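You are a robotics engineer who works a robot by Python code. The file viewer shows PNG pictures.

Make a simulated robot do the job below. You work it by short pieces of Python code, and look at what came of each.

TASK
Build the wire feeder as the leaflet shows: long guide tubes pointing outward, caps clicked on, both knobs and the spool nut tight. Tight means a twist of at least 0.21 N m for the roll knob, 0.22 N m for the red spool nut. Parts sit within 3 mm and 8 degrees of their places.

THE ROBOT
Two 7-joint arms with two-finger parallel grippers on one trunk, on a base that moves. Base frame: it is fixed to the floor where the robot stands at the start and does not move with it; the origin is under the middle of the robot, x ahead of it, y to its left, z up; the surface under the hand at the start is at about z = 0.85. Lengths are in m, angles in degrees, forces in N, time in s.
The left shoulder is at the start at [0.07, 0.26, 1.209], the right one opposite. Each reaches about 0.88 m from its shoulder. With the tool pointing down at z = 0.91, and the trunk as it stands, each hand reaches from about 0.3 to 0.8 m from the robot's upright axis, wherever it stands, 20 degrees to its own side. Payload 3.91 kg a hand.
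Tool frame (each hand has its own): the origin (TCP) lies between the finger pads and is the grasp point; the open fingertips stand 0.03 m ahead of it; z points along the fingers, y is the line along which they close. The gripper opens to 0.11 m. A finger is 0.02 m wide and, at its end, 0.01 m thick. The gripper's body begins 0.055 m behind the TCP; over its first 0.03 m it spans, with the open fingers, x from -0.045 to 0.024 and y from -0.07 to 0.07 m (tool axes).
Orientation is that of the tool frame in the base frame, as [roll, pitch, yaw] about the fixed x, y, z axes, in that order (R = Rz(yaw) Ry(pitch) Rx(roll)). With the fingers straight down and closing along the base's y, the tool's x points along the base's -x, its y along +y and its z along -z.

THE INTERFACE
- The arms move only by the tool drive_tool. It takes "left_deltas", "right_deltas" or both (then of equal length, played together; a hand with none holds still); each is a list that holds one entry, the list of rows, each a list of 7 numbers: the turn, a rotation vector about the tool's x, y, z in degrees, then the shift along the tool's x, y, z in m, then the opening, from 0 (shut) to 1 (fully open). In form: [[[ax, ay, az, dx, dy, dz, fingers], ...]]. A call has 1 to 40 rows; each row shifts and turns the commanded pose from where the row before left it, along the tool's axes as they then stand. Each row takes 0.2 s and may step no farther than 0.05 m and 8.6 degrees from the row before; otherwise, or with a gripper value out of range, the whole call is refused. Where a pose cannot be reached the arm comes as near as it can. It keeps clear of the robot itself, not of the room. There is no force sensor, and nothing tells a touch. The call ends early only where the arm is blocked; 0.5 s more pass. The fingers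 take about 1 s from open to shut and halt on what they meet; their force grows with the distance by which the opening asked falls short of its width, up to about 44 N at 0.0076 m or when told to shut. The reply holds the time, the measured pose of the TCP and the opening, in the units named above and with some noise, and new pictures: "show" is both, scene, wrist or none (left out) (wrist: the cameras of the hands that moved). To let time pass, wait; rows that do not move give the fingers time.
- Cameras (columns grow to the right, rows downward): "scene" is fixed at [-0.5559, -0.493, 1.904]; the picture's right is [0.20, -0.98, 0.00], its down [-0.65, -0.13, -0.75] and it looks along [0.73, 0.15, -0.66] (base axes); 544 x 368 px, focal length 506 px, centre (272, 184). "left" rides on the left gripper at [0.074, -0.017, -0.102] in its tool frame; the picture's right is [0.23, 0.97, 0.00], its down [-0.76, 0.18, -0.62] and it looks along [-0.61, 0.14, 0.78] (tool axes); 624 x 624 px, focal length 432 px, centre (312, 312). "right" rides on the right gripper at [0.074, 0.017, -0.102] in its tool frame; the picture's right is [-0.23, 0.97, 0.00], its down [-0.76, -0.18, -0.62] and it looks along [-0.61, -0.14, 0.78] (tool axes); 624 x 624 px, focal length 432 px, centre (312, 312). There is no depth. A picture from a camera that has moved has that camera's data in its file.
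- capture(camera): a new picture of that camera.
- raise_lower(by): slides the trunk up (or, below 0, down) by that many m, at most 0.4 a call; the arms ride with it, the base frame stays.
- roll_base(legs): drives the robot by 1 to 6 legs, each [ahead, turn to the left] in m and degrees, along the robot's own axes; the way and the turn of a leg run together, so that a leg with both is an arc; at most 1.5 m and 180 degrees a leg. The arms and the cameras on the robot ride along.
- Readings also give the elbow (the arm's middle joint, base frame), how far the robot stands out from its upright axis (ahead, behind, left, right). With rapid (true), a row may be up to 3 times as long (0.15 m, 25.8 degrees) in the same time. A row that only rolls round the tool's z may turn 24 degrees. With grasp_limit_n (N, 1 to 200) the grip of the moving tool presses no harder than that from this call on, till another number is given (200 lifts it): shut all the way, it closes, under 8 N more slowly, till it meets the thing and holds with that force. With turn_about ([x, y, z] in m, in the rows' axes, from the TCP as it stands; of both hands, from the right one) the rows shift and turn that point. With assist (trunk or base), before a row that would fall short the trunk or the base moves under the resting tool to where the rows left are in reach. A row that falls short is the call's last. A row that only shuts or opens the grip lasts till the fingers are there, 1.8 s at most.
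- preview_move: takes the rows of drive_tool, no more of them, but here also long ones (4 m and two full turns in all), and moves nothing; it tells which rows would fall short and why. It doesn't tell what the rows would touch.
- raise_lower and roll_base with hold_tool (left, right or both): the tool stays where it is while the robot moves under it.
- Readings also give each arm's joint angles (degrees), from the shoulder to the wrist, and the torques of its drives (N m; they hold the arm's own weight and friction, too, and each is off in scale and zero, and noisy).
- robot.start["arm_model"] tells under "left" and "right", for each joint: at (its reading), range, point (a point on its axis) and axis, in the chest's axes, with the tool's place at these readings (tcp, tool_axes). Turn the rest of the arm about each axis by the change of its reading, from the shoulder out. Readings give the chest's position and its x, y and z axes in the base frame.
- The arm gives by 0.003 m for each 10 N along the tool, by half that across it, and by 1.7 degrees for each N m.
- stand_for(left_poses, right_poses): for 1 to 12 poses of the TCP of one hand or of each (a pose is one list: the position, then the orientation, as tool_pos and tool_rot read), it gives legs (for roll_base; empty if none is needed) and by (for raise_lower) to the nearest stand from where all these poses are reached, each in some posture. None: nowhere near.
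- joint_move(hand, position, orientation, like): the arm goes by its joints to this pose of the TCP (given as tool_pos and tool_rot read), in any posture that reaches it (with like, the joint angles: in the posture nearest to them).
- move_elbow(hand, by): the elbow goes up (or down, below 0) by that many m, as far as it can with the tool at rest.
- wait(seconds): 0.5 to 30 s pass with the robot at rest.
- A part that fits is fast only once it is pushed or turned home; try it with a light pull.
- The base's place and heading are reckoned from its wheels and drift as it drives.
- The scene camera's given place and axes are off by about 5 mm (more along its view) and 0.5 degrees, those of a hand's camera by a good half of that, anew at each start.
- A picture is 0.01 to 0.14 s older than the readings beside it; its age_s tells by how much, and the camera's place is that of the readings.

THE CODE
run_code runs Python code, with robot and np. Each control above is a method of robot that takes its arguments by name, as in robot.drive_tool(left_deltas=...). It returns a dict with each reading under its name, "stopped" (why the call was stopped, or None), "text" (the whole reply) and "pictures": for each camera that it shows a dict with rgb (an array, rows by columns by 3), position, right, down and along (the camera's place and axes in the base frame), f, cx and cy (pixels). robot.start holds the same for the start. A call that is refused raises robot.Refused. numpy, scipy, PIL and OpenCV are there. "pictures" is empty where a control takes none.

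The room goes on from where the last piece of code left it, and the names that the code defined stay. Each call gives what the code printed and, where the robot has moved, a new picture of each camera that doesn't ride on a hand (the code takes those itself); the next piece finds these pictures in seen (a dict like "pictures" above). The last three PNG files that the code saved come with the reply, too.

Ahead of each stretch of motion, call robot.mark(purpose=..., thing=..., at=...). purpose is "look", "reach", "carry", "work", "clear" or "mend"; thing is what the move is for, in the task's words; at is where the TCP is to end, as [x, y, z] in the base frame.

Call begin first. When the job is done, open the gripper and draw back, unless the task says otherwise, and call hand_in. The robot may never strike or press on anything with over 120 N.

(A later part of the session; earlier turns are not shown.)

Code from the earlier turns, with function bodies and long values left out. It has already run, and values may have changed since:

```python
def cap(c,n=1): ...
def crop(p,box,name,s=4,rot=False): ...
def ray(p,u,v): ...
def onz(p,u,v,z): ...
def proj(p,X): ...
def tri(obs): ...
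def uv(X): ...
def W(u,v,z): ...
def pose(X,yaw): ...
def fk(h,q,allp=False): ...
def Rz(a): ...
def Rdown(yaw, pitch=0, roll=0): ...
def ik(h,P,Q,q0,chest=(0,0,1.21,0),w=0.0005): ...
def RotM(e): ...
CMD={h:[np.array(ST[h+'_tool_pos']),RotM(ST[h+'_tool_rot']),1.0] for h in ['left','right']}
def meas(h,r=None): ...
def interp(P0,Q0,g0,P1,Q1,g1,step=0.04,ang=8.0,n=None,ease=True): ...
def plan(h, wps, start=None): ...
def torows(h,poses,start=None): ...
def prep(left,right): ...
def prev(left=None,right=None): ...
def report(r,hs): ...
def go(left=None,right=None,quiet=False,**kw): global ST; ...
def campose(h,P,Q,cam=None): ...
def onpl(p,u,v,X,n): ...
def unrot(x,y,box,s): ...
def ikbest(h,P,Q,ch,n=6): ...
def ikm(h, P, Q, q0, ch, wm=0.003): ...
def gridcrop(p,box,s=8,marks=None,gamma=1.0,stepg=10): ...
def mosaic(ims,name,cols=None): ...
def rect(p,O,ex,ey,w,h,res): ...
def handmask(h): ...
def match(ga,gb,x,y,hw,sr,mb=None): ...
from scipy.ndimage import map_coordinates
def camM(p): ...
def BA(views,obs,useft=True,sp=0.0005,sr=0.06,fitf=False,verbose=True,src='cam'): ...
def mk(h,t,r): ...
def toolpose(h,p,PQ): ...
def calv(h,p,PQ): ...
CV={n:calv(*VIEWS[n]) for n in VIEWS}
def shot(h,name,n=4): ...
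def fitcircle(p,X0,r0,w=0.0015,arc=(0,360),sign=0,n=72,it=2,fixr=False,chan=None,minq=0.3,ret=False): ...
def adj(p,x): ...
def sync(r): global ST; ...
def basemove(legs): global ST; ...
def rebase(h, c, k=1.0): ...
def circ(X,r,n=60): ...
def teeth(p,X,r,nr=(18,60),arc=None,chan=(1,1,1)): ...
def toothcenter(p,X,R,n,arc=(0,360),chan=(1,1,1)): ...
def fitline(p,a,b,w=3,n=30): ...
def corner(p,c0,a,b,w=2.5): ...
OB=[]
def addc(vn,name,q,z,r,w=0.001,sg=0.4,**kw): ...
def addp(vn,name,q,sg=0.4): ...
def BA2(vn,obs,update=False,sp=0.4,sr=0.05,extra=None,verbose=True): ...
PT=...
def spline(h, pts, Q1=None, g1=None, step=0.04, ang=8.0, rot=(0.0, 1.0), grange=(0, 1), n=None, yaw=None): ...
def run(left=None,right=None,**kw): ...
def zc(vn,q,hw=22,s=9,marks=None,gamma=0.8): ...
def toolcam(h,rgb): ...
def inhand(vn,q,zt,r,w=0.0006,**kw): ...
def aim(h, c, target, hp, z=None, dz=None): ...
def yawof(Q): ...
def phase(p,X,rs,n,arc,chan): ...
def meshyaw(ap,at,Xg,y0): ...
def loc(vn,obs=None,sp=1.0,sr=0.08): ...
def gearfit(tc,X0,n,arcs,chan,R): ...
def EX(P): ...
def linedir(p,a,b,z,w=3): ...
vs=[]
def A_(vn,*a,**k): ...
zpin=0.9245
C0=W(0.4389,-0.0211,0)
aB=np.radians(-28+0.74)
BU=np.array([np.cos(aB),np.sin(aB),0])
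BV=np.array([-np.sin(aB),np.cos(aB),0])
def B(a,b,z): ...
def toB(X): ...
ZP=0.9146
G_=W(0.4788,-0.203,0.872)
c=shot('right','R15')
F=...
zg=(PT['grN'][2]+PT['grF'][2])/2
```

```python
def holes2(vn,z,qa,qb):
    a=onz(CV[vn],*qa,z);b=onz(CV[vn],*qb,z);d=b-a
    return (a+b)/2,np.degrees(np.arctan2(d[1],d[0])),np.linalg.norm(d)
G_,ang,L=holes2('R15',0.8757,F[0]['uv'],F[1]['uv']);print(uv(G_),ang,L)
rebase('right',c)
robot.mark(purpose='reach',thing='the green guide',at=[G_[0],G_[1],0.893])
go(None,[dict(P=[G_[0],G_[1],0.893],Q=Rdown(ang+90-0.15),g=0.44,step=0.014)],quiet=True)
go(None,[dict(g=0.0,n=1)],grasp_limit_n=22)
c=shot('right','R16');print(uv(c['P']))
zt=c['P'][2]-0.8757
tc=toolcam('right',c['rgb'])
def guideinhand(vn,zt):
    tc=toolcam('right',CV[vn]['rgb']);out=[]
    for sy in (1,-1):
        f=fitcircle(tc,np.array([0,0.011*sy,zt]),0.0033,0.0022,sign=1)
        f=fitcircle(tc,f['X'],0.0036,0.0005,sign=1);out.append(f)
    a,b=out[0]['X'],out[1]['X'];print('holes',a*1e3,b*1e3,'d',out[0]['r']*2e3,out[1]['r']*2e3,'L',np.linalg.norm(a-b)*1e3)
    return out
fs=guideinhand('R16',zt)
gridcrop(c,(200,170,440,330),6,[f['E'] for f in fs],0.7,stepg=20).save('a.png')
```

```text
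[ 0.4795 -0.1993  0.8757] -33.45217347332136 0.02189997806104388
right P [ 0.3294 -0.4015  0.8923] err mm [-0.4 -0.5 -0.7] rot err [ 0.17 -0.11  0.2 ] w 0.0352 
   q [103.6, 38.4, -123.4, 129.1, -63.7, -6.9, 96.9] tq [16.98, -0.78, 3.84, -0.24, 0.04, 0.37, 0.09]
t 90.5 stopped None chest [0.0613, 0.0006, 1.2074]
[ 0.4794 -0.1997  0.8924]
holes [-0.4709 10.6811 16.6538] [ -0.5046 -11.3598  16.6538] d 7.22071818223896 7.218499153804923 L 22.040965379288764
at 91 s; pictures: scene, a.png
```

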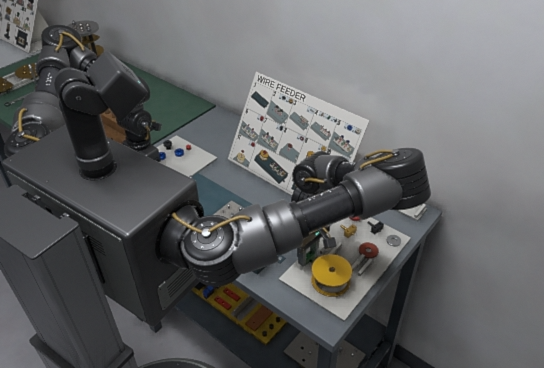

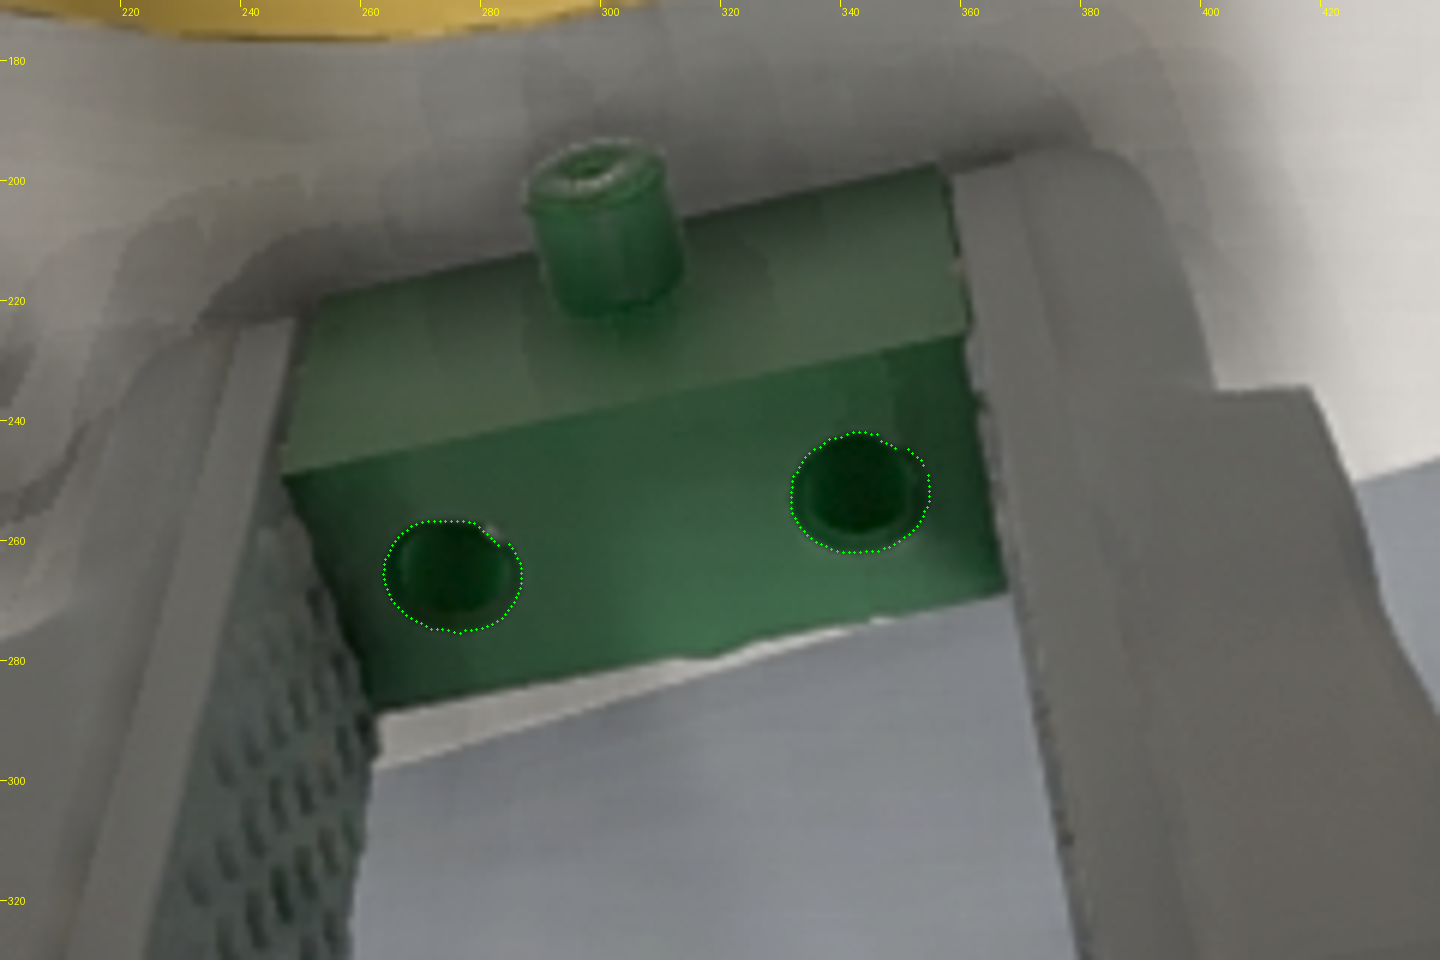

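```python
LM=dict(dL=(0.003,0,0.3),dR=(0.003,0,0.3),iL=(0.0036,0,0.8),iR=(0.0036,0,0.8),hRn=(0.0062,1,0.3),hRf=(0.0062,1,0.3),hLn=(0.0062,1,0.3),hLf=(0.0062,1,0.3))
def autoloc(vn,names,guess={},save='b.png',w1=0.0012):
    p=CV[vn];F=[];OB[:]=[o for o in OB if o[0]!=vn]
    for k in names:
        r,kind,sg=LM[k];X=PT[k] if k not in guess else onz(p,*guess[k],PT[k][2])
        kw={}
        if kind==1:
            d=p['position']-X;a=np.degrees(np.arctan2(d[1],d[0]));kw=dict(arc=(a-75,a+75),fixr=True,sign=1)
        else: kw=dict(fixr=True)
        if kind==2: kw=dict(fixr=True,sign=1)
        if k not in guess:
            # coarse search of the centre
            best=None;img=p['rgb'].astype(float);an=np.radians(np.linspace(*kw.get('arc',(0,360)),40,endpoint=False));Dd=np.c_[np.cos(an),np.sin(an),0*an]
            gx=np.arange(-0.0024,0.00241,0.0002);GX,GY=np.meshgrid(gx,gx);Cc=X+np.c_[GX.ravel(),GY.ravel(),0*GX.ravel()]
            def smp(rr):
                q=proj(p,Cc[:,None]+Dd[None]*rr);return np.stack([map_coordinates(img[...,ch],[q[...,1]-.5,q[...,0]-.5],order=1,mode='nearest') for ch in range(3)],-1)
            dd=smp(r+0.0003)-smp(r-0.0003)
            sc=np.sqrt(np.linalg.norm(dd,axis=2)).mean(1) if kind==0 else np.sqrt(np.clip(dd.sum(2),0,None)).mean(1)
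            X=Cc[sc.argmax()]
        f=fitcircle(p,X,r,0.0004,**kw);OB.append((vn,k,*f['uv'],sg));F.append(f);print(' ',k,toB(f['X'])[:2],round(f['mad'],2),f['n'])
    cc=loc(vn)
    if save:
        ims=[]
        for f in F:
            hw=int(np.abs(f['E']-f['uv']).max()*1.35+4);ims.append(zc(vn,f['uv'],hw,300/(2*hw),[f['E'],f['uv']]))
        mosaic(ims,save,min(6,len(ims)))
    return cc
hp=(fs[0]['X']+fs[1]['X'])/2
rebase('right',c);Q1=Rdown(62.74-0.2);TG=B(0,0,0.9246);D=TG-Q1@(hp*[1,1,0])
robot.mark(purpose='carry',thing='the green guide',at=[D[0],D[1],0.951])
P=CMD['right'][0]
run(None,spline('right',[P+[0,0,0.125],[D[0],D[1],1.025],[D[0],D[1],0.9675]],Q1))
c=shot('right','R17')
c=autoloc('R17',['dR','iR','hRn','hRf'])
gridcrop(c,(130,60,480,400),4,[proj(c,B(s,0,0.9246)) for s in (-11,11)],0.8,stepg=20).save('a.png')
print(yawof(c['Q']));P=aim('right',c,TG,hp)
```

```text
10 rows: every row is in reach
right P [ 0.3744 -0.2236  0.9678] err mm [-2.7  1.4  0.3] rot err [-0.14 -0.27 -0.14] w 0.0352 
   q [111.7, 9.0, -112.3, 128.9, -62.5, 5.4, 121.9] tq [17.46, 1.65, 4.43, -0.32, -0.16, 0.44, 0.25]
t 93.0 stopped None chest [0.0612, 0.0006, 1.2101]
  dR [-16.71 -34.41] 0.04 72
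  iR [ 17.26 -33.55] 0.11 41
  hRn [-16.94 -34.7 ] 0.02 72
  hRf [ 17.05 -34.71] 0.03 72
loc R17 [-0.85 -1.23  0.14  0.03 -0.07  0.01] res [[0.3, -0.7], [-0.8, -3.5], [-0.2, 0.4], [-0.1, 0.4]]
62.51848375875223
offset mm (u,v,z of held point from target) [-1.97 -1.95 26.56]
at 93 s; pictures: scene, b.png, a.png
```

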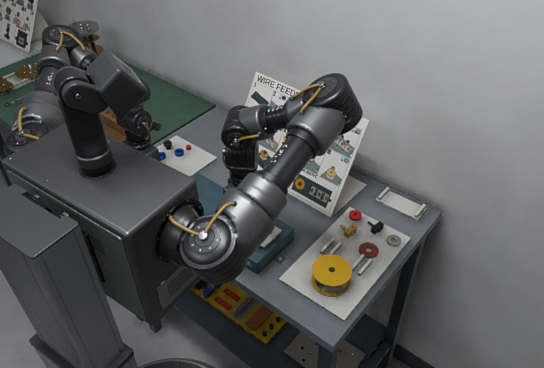

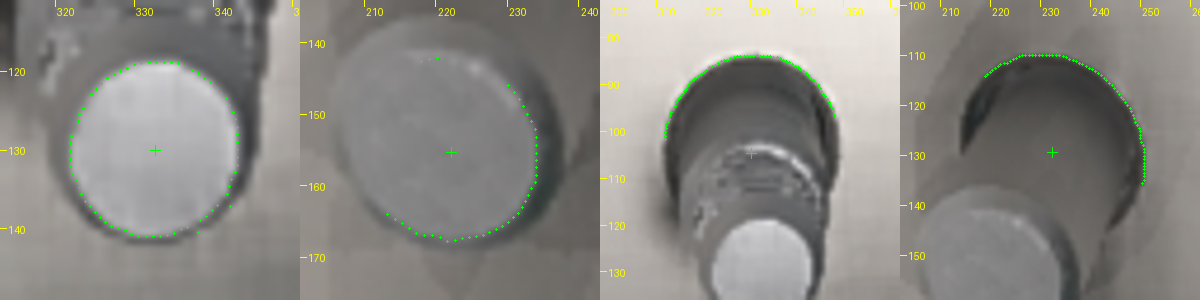

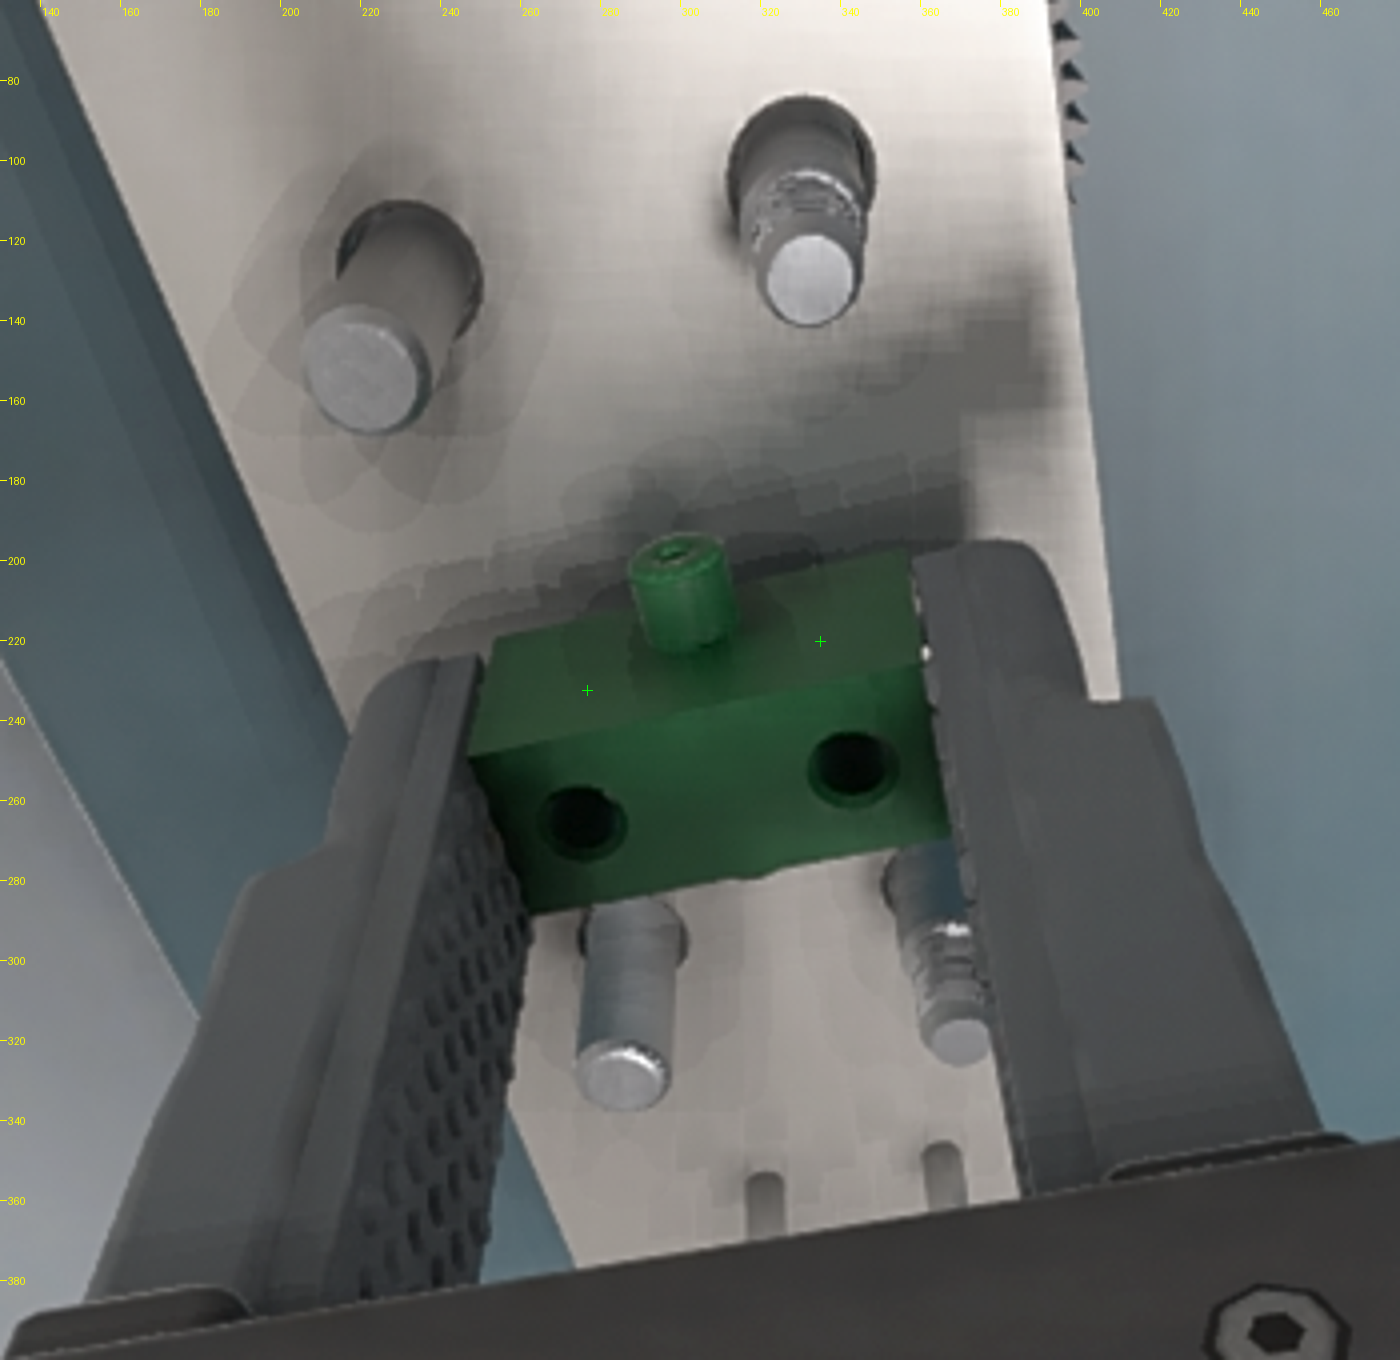

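```python
c=autoloc('R17',['dR','hRn','hRf','dL','iL'],guess=dict(dL=(369.5,320.3),iL=(286,330)),save=None)
P=aim('right',c,TG,hp,dz=-0.004)
go(None,[dict(P=P,Q=Rz(62.74-yawof(c['Q']))@CMD['right'][1],n=2)],quiet=True)
shot('right','R18');c=autoloc('R18',['dR','hRn','hRf','dL','iL'])
print(yawof(c['Q']));P=aim('right',c,TG,hp)
```

```text
dR [-16.87 -35.85] 0.04 72
  hRn [-17.08 -36.12] 0.02 72
  hRf [ 16.93 -36.12] 0.03 72
  dL [-16.93  35.56] 0.09 69
  iL [16.77 36.87] 0.08 52
loc R17 [-0.89 -1.24  0.55  0.03 -0.05  0.01] res [[0.2, -0.9], [-0.3, 0.3], [0.0, 0.2], [0.2, 0.2], [-1.2, -2.1]]
offset mm (u,v,z of held point from target) [-2.01 -1.99 26.97]
  dR [-15.87 -33.75] 0.04 72
  hRn [-16.11 -34.07] 0.02 72
  hRf [ 17.87 -34.08] 0.02 72
  dL [-15.98  37.44] 0.06 53
  iL [17.71 38.65] 0.1 59
loc R18 [-1.9  -1.45  0.62  0.04 -0.05 -0.  ] res [[0.2, -1.1], [-0.3, 0.3], [0.1, 0.2], [0.1, 0.3], [-1.0, -2.0]]
63.01717390959564
offset mm (u,v,z of held point from target) [ 0.02  1.02 22.08]
at 94 s; pictures: scene, b.png
```

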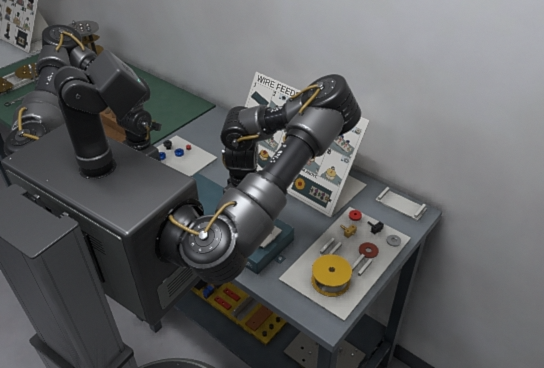

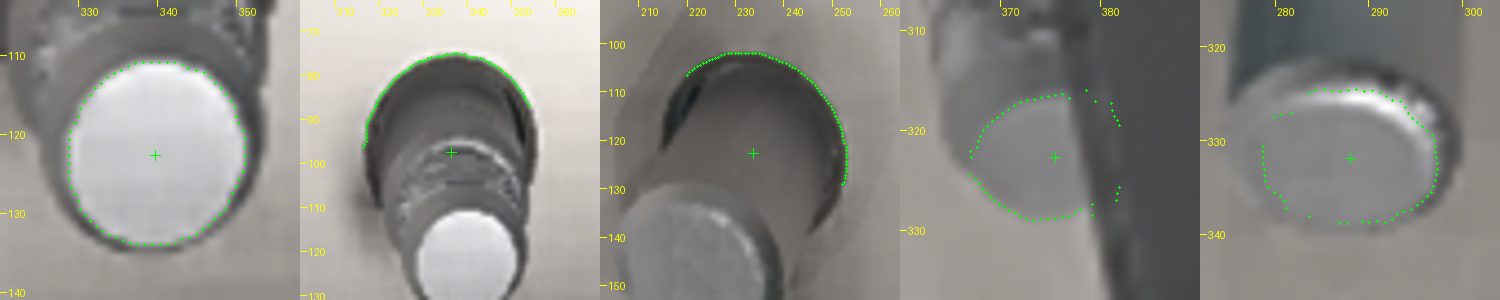

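```python
P=aim('right',c,TG,hp,dz=-0.0015)
P2=P+[0,0,-0.0108]-BV*0.0004
go(None,[dict(P=P,Q=Rz(-0.15)@CMD['right'][1],n=1),dict(P=P2,step=0.003)])
shot('right','R19');c=autoloc('R19',['dR','hRn','hRf'],save=None)
fs2=guideinhand('R19',zt);hp2=(fs2[0]['X']+fs2[1]['X'])/2
print('guide top',toB(c['P']+c['Q']@hp2))
gridcrop(c,(180,100,460,340),4,None,0.8,stepg=20).save('a.png')
```

```text
offset mm (u,v,z of held point from target) [ 0.02  1.02 22.08]
right P [ 0.3791 -0.224   0.9516] err mm [-0.   1.4  0.4] rot err [-0.13 -0.04  0.4 ] w 0.0352 
   q [109.5, 8.4, -113.5, 127.6, -62.5, 3.4, 120.4] tq [18.46, 2.1, 4.28, -1.39, -0.19, 0.56, 0.18]
t 95.4 stopped None chest [0.0614, 0.0004, 1.21]
  dR [-15.87 -34.07] 0.04 72
  hRn [-15.87 -34.37] 0.02 72
  hRf [ 18.17 -34.32] 0.03 72
loc R19 [-1.76 -0.96 -0.38  0.04 -0.03  0.02] res [[-0.0, -0.6], [0.1, 0.3], [-0.1, 0.2]]
holes [-0.4769 10.6773 16.6538] [ -0.5659 -11.2843  16.6538] d 7.236517487008051 7.150895312127955 L 21.961819282826795
guide top [  0.31   0.02 935.1 ]
at 95 s; pictures: scene, a.png
```

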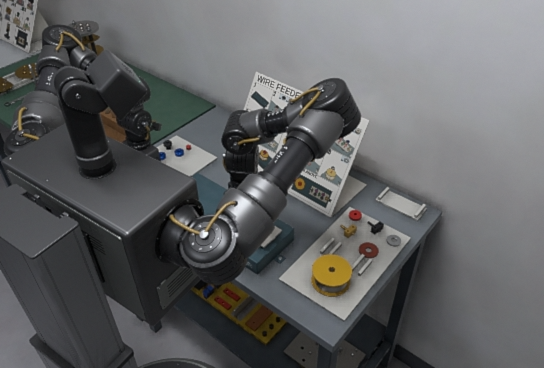

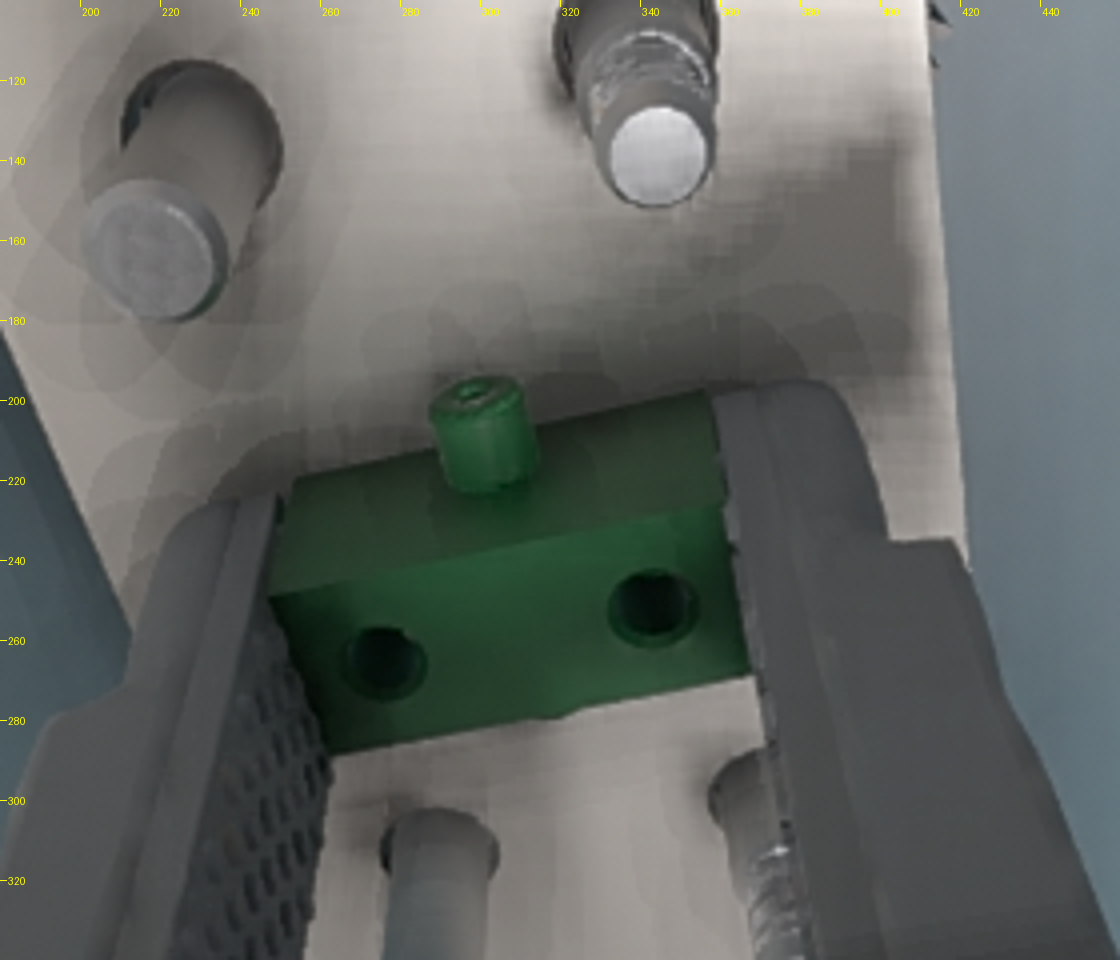

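```python
robot.mark(purpose='clear',thing='the green guide',at=(CMD['right'][0]+[0,0,0.05]).tolist())
go(None,[dict(g=0.42,n=1)],quiet=True)
c=shot('right','R20',2);rebase('right',c)
ur=lambda x,y:unrot(x,y,(0,0,624,450),2.4)
go_,ango,_=holes2('R2',0.8757,ur(370,1025),ur(466,1012));print('green old',uv(go_),ango,'new',uv(G_),ang)
Gnew=G_.copy()
def old2new(X): return Rz(0.72)@(X-go_)+Gnew
Gk,ak,L=holes2('R3',0.8757,(575.7,117.3),(524.5,119.5));Gk=old2new(Gk);ak+=0.72;print('black',uv(Gk),ak,L)
Gb,ab,L=holes2('R2',0.8757,ur(1056,1021),ur(1149,1009));Gb=old2new(Gb);ab+=0.72;print('brass',uv(Gb),ab,L)
Gn=old2new(tri([(CV['R2'],*ur(1277,857)),(CV['R0'],220-387/5,290-788/5)])[0]);print('nut',uv(Gn))
robot.mark(purpose='reach',thing='the black guide',at=[Gk[0],Gk[1],0.893])
P=CMD['right'][0]
run(None,spline('right',[P+[0,0,0.075],W(0.55,-0.22,1.01),[Gk[0],Gk[1],0.98],[Gk[0],Gk[1],0.925]],Rdown(ak+90),g1=0.47,rot=(0.2,1),grange=(0.3,0.8)))
c=shot('right','R21')
gridcrop(c,(0,0,624,420),2.8,[proj(c,Gk)],0.8,stepg=50).save('b.png')
```

```text
green old [ 0.4738 -0.2058  0.8757] -34.444106101620974 new [ 0.4795 -0.1993  0.8757] -33.45217347332136
black [ 0.6926 -0.2835  0.8757] -37.960556099273845 0.022130017395957585
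brass [ 0.6335 -0.2323  0.8757] -34.30248776486839 0.02203842960685042
nut [ 0.6912 -0.2107  0.8747]
14 rows: every row is in reach
right P [ 0.4791 -0.5774  0.9261] err mm [ 0.7 -1.9  1.1] rot err [ 0.08 -0.06  0.16] w 0.0516 
   q [104.5, 33.4, -127.1, 75.3, -64.5, 18.8, 57.4] tq [22.46, -1.93, 4.32, -2.3, -0.04, 0.37, 0.2]
t 99.5 stopped None chest [0.0613, 0.0002, 1.2102]
at 99 s; pictures: scene, b.png
```

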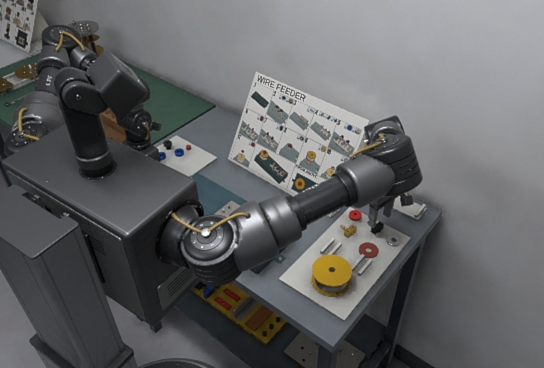

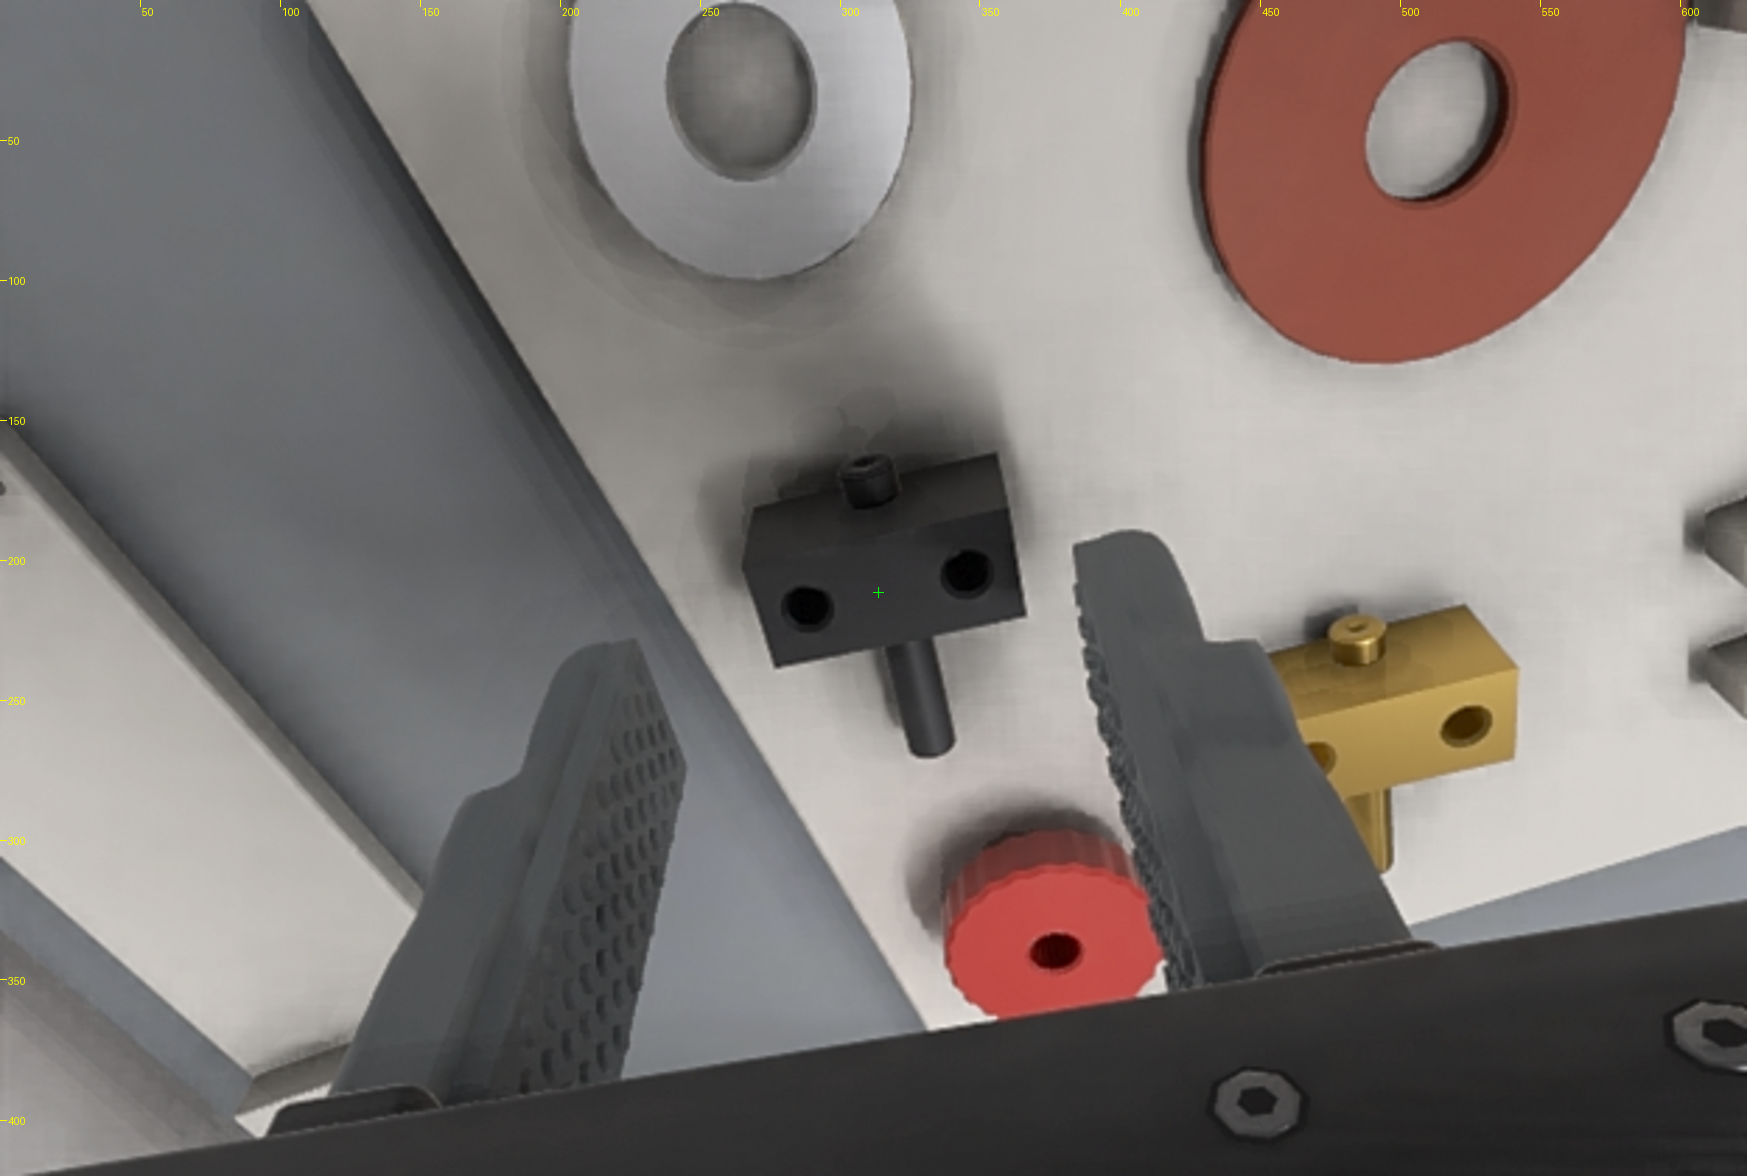

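```python
F=[addc('R21','bkN',(345.3,205),0.8757,0.0036,0.0005,sign=1),addc('R21','bkF',(288.5,217.3),0.8757,0.0036,0.0005,sign=1)]
G_,ang,L=holes2('R21',0.8757,F[0]['uv'],F[1]['uv']);print(uv(G_),ang,L)
addc('R21','brN',(524,259),0.8757,0.0036,0.0006);addc('R21','nut',(377.3,340),0.8747,0.0045,0.0008);addc('R21','rw',(514,44),0.859,0.009,0.0015);addc('R21','gw',(265,32),0.859,0.0085,0.0015)
rebase('right',c)
go(None,[dict(P=[G_[0],G_[1],0.893],Q=Rdown(ang+90-0.15),g=0.44,step=0.014)],quiet=True)
go(None,[dict(g=0.0,n=1)])
c=shot('right','R22');print(uv(c['P']))
zt=c['P'][2]-0.8757
fs=guideinhand('R22',zt)
gridcrop(c,(200,170,440,350),5,[f['E'] for f in fs],0.6,stepg=20).save('a.png')
```

```text
R21 bkN [ 0.6807 -0.2813  0.8757] d 7.18 mad 0.03 67
R21 bkF [ 0.7024 -0.2849  0.8757] d 7.17 mad 0.07 72
[ 0.6915 -0.2831  0.8757] -37.650613278793735 0.021999813057173873
R21 brN [ 0.622  -0.2309  0.8757] d 7.13 mad 0.03 72
R21 nut [ 0.6905 -0.2111  0.8747] d 8.37 mad 0.07 72
R21 rw [ 0.6115 -0.3055  0.859 ] d 16.22 mad 0.03 71
R21 gw [ 0.686  -0.3403  0.859 ] d 17.76 mad 0.02 66
right P [ 0.4781 -0.5734  0.8944] err mm [0.4 1.2 1.4] rot err [-0.04 -0.22  0.3 ] w 0.0354 
   q [100.8, 33.2, -126.7, 74.5, -62.2, 16.6, 57.3] tq [22.98, -1.24, 4.84, -2.91, -0.17, 0.51, 0.17]
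t 102.2 stopped None chest [0.0612, -0.0, 1.2102]
[ 0.6918 -0.2816  0.8937]
holes [-0.0404 10.5808 17.985 ] [  0.0528 -11.3046  17.985 ] d 7.248454554274428 6.864487866643801 L 21.885693762652327
at 102 s; pictures: scene, a.png
```

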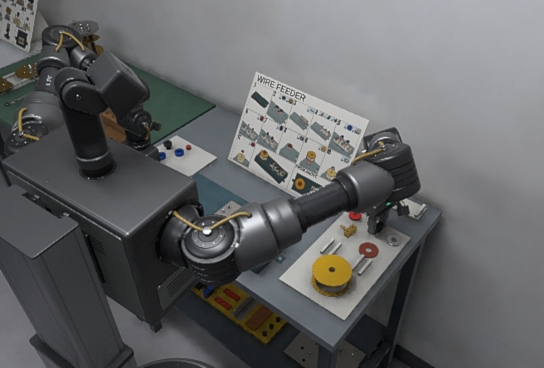

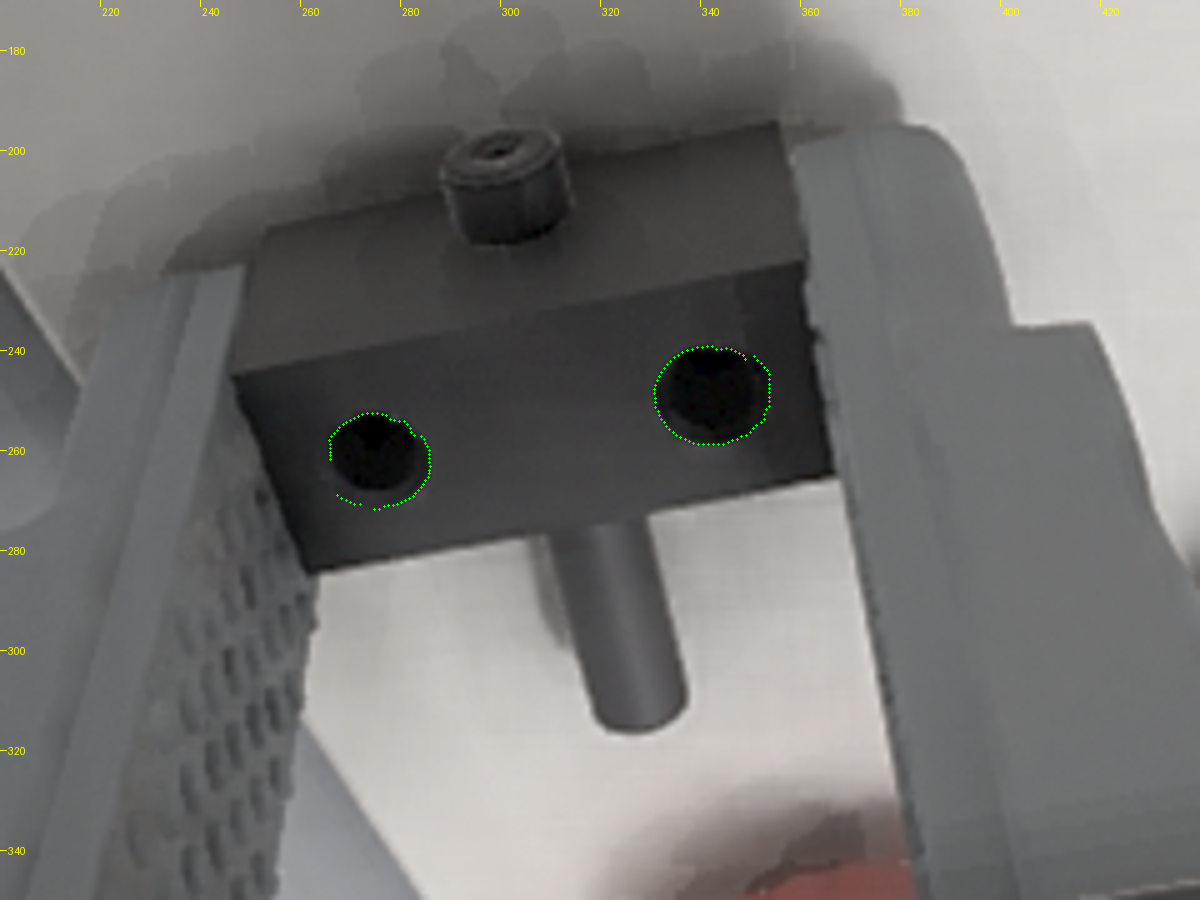

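```python
hp=(fs[0]['X']+fs[1]['X'])/2
rebase('right',c);Q1=Rdown(62.74-0.2);TG=B(0,76,0.9246);D=TG-Q1@(hp*[1,1,0])
robot.mark(purpose='carry',thing='the black guide',at=[D[0],D[1],0.952])
P=CMD['right'][0]
run(None,spline('right',[P+[0,0,0.09],W(0.53,-0.2,1.02),[D[0],D[1],1.03],[D[0],D[1],0.9685]],Q1))
c=shot('right','R23')
c=autoloc('R23',['dL','hLn','hLf'])
gridcrop(c,(100,0,520,400),3.4,[proj(c,B(s,76,0.9246)) for s in (-11,11)],0.8,stepg=20).save('a.png')
print(yawof(c['Q']));P=aim('right',c,TG,hp)
```

```text
16 rows: every row is in reach
right P [ 0.4098 -0.1546  0.9668] err mm [-2.3  2.3 -1.7] rot err [-0.09  0.05  0.16] w 0.0354 
   q [109.9, -1.5, -108.3, 117.7, -64.4, 9.2, 122.7] tq [19.07, 3.01, 4.72, -0.99, -0.17, 0.58, 0.15]
t 106.1 stopped None chest [0.0614, 0.0006, 1.2097]
  dL [-16.37  37.42] 0.03 72
  hLn [-16.38  37.03] 0.02 72
  hLf [17.62 37.05] 0.03 72
loc R23 [-1.05 -0.71 -0.29  0.05 -0.03  0.03] res [[-0.1, -1.0], [0.2, 0.3], [-0.0, 0.2]]
62.786909250014666
offset mm (u,v,z of held point from target) [-3.12 -0.14 24.05]
at 106 s; pictures: scene, b.png, a.png
```

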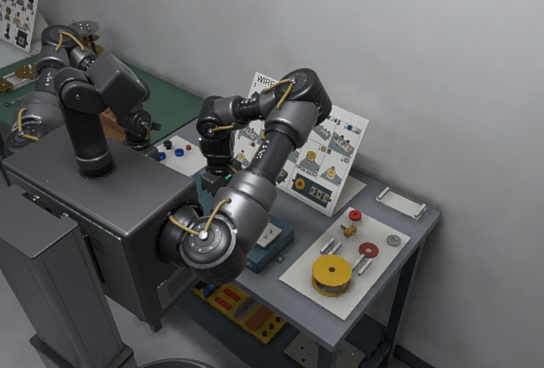

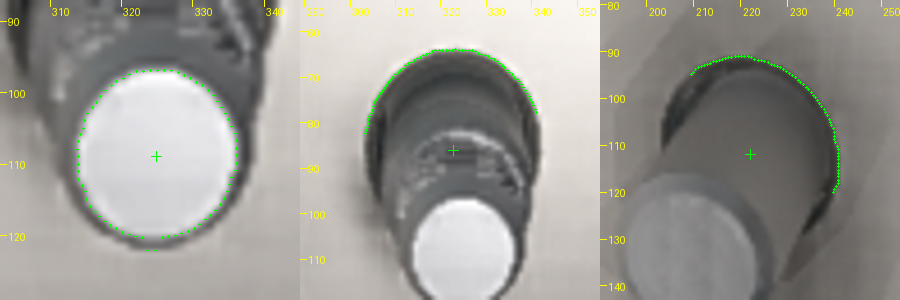

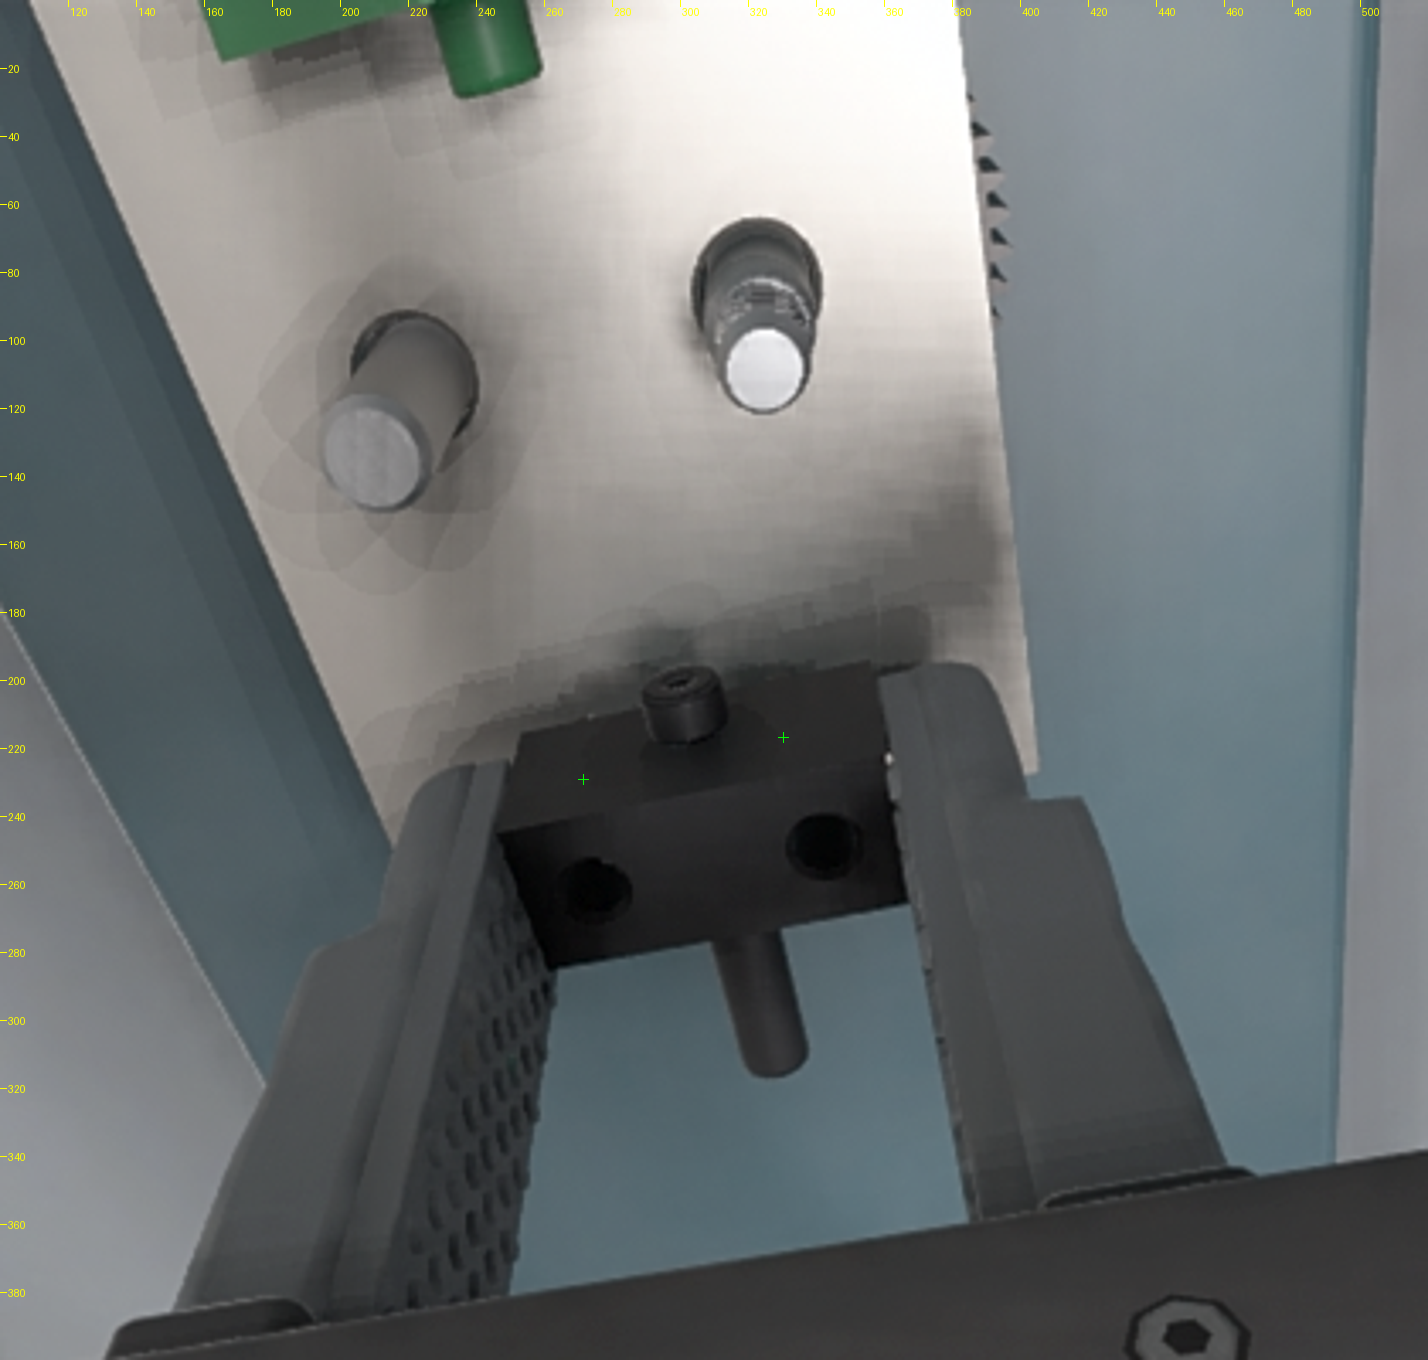

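```python
P=aim('right',c,TG,hp,dz=-0.0012)
go(None,[dict(P=P-BV*0.0003,n=2)],quiet=True)
shot('right','R24');c=autoloc('R24',['dL','hLn','hLf'],save=None)
off=(c['P']+c['Q']@hp-TG);print(yawof(c['Q']))
P=aim('right',c,TG,hp,dz=-0.0012)
if np.linalg.norm(off[:2])<0.0013:
    P2=P.copy();P2[2]=CMD['right'][0][2]-(off[2]+0.9246-0.9342);P2-=BV*0.0003
    go(None,[dict(P=P,n=1),dict(P=P2,step=0.003)])
    shot('right','R25');c=autoloc('R25',['dL','hLn','hLf'],save=None)
    fs2=guideinhand('R25',zt);hp2=(fs2[0]['X']+fs2[1]['X'])/2
    print('guide top',toB(c['P']+c['Q']@hp2))
gridcrop(c,(180,100,460,340),4,None,0.7,stepg=20).save('a.png')
```

```text
offset mm (u,v,z of held point from target) [-3.12 -0.14 24.05]
  dL [-16.19  37.36] 0.03 72
  hLn [-16.23  36.99] 0.01 72
  hLf [17.76 37.04] 0.03 72
loc R24 [-1.21 -0.62 -0.16  0.04 -0.04  0.02] res [[-0.0, -0.9], [0.1, 0.4], [-0.1, 0.2]]
62.88142560877415
offset mm (u,v,z of held point from target) [ 0.35 -1.53 23.73]
at 107 s; pictures: scene, a.png
```

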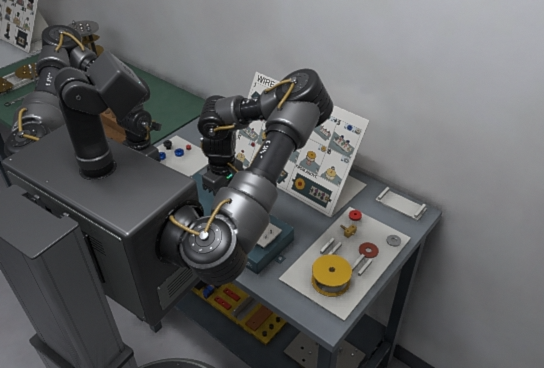

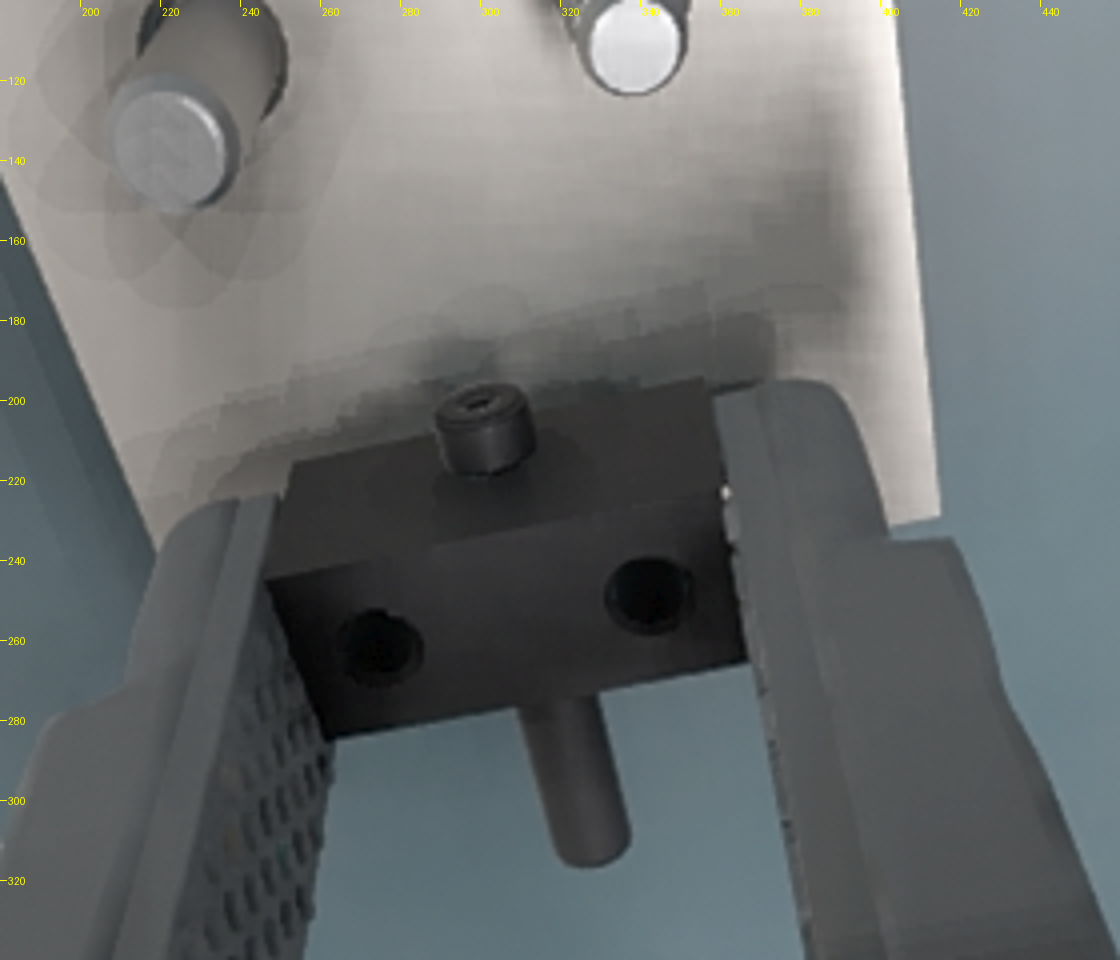

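```python
P=aim('right',c,TG,hp,dz=-0.002)-BV*0.0007
P2=P.copy();P2[2]=CMD['right'][0][2]-(off[2]+0.9246-0.9342)
go(None,[dict(P=P,n=1),dict(P=P2,step=0.003)])
shot('right','R25');c=autoloc('R25',['dL','hLn','hLf'],save=None)
fs2=guideinhand('R25',zt);hp2=(fs2[0]['X']+fs2[1]['X'])/2
print('guide top',toB(c['P']+c['Q']@hp2))
gridcrop(c,(180,100,460,340),4,None,0.7,stepg=20).save('a.png')
```

```text
offset mm (u,v,z of held point from target) [ 0.35 -1.53 23.73]
right P [ 0.413  -0.1569  0.9514] err mm [-1.9  0.8 -1.8] rot err [ 0.22 -0.    0.26] w 0.0354 
   q [108.0, -1.5, -109.5, 116.7, -64.1, 7.4, 121.4] tq [17.96, 3.24, 3.21, -0.18, -1.04, 0.89, 0.22]
t 108.6 stopped None chest [0.0605, 0.0008, 1.2078]
  dL [-16.7   37.22] 0.04 72
  hLn [-16.62  36.98] 0.02 72
  hLf [17.24 36.88] 0.03 72
loc R25 [-0.79 -0.78  0.05  0.05 -0.03  0.05] res [[-0.2, -0.7], [0.3, 0.1], [-0.1, 0.5]]
holes [-0.2024 10.6446 17.985 ] [ -0.0517 -11.6039  17.985 ] d 7.357601174276049 7.330985712138471 L 22.249079437973702
guide top [  0.5   76.23 934.01]
at 109 s; pictures: scene, a.png
```

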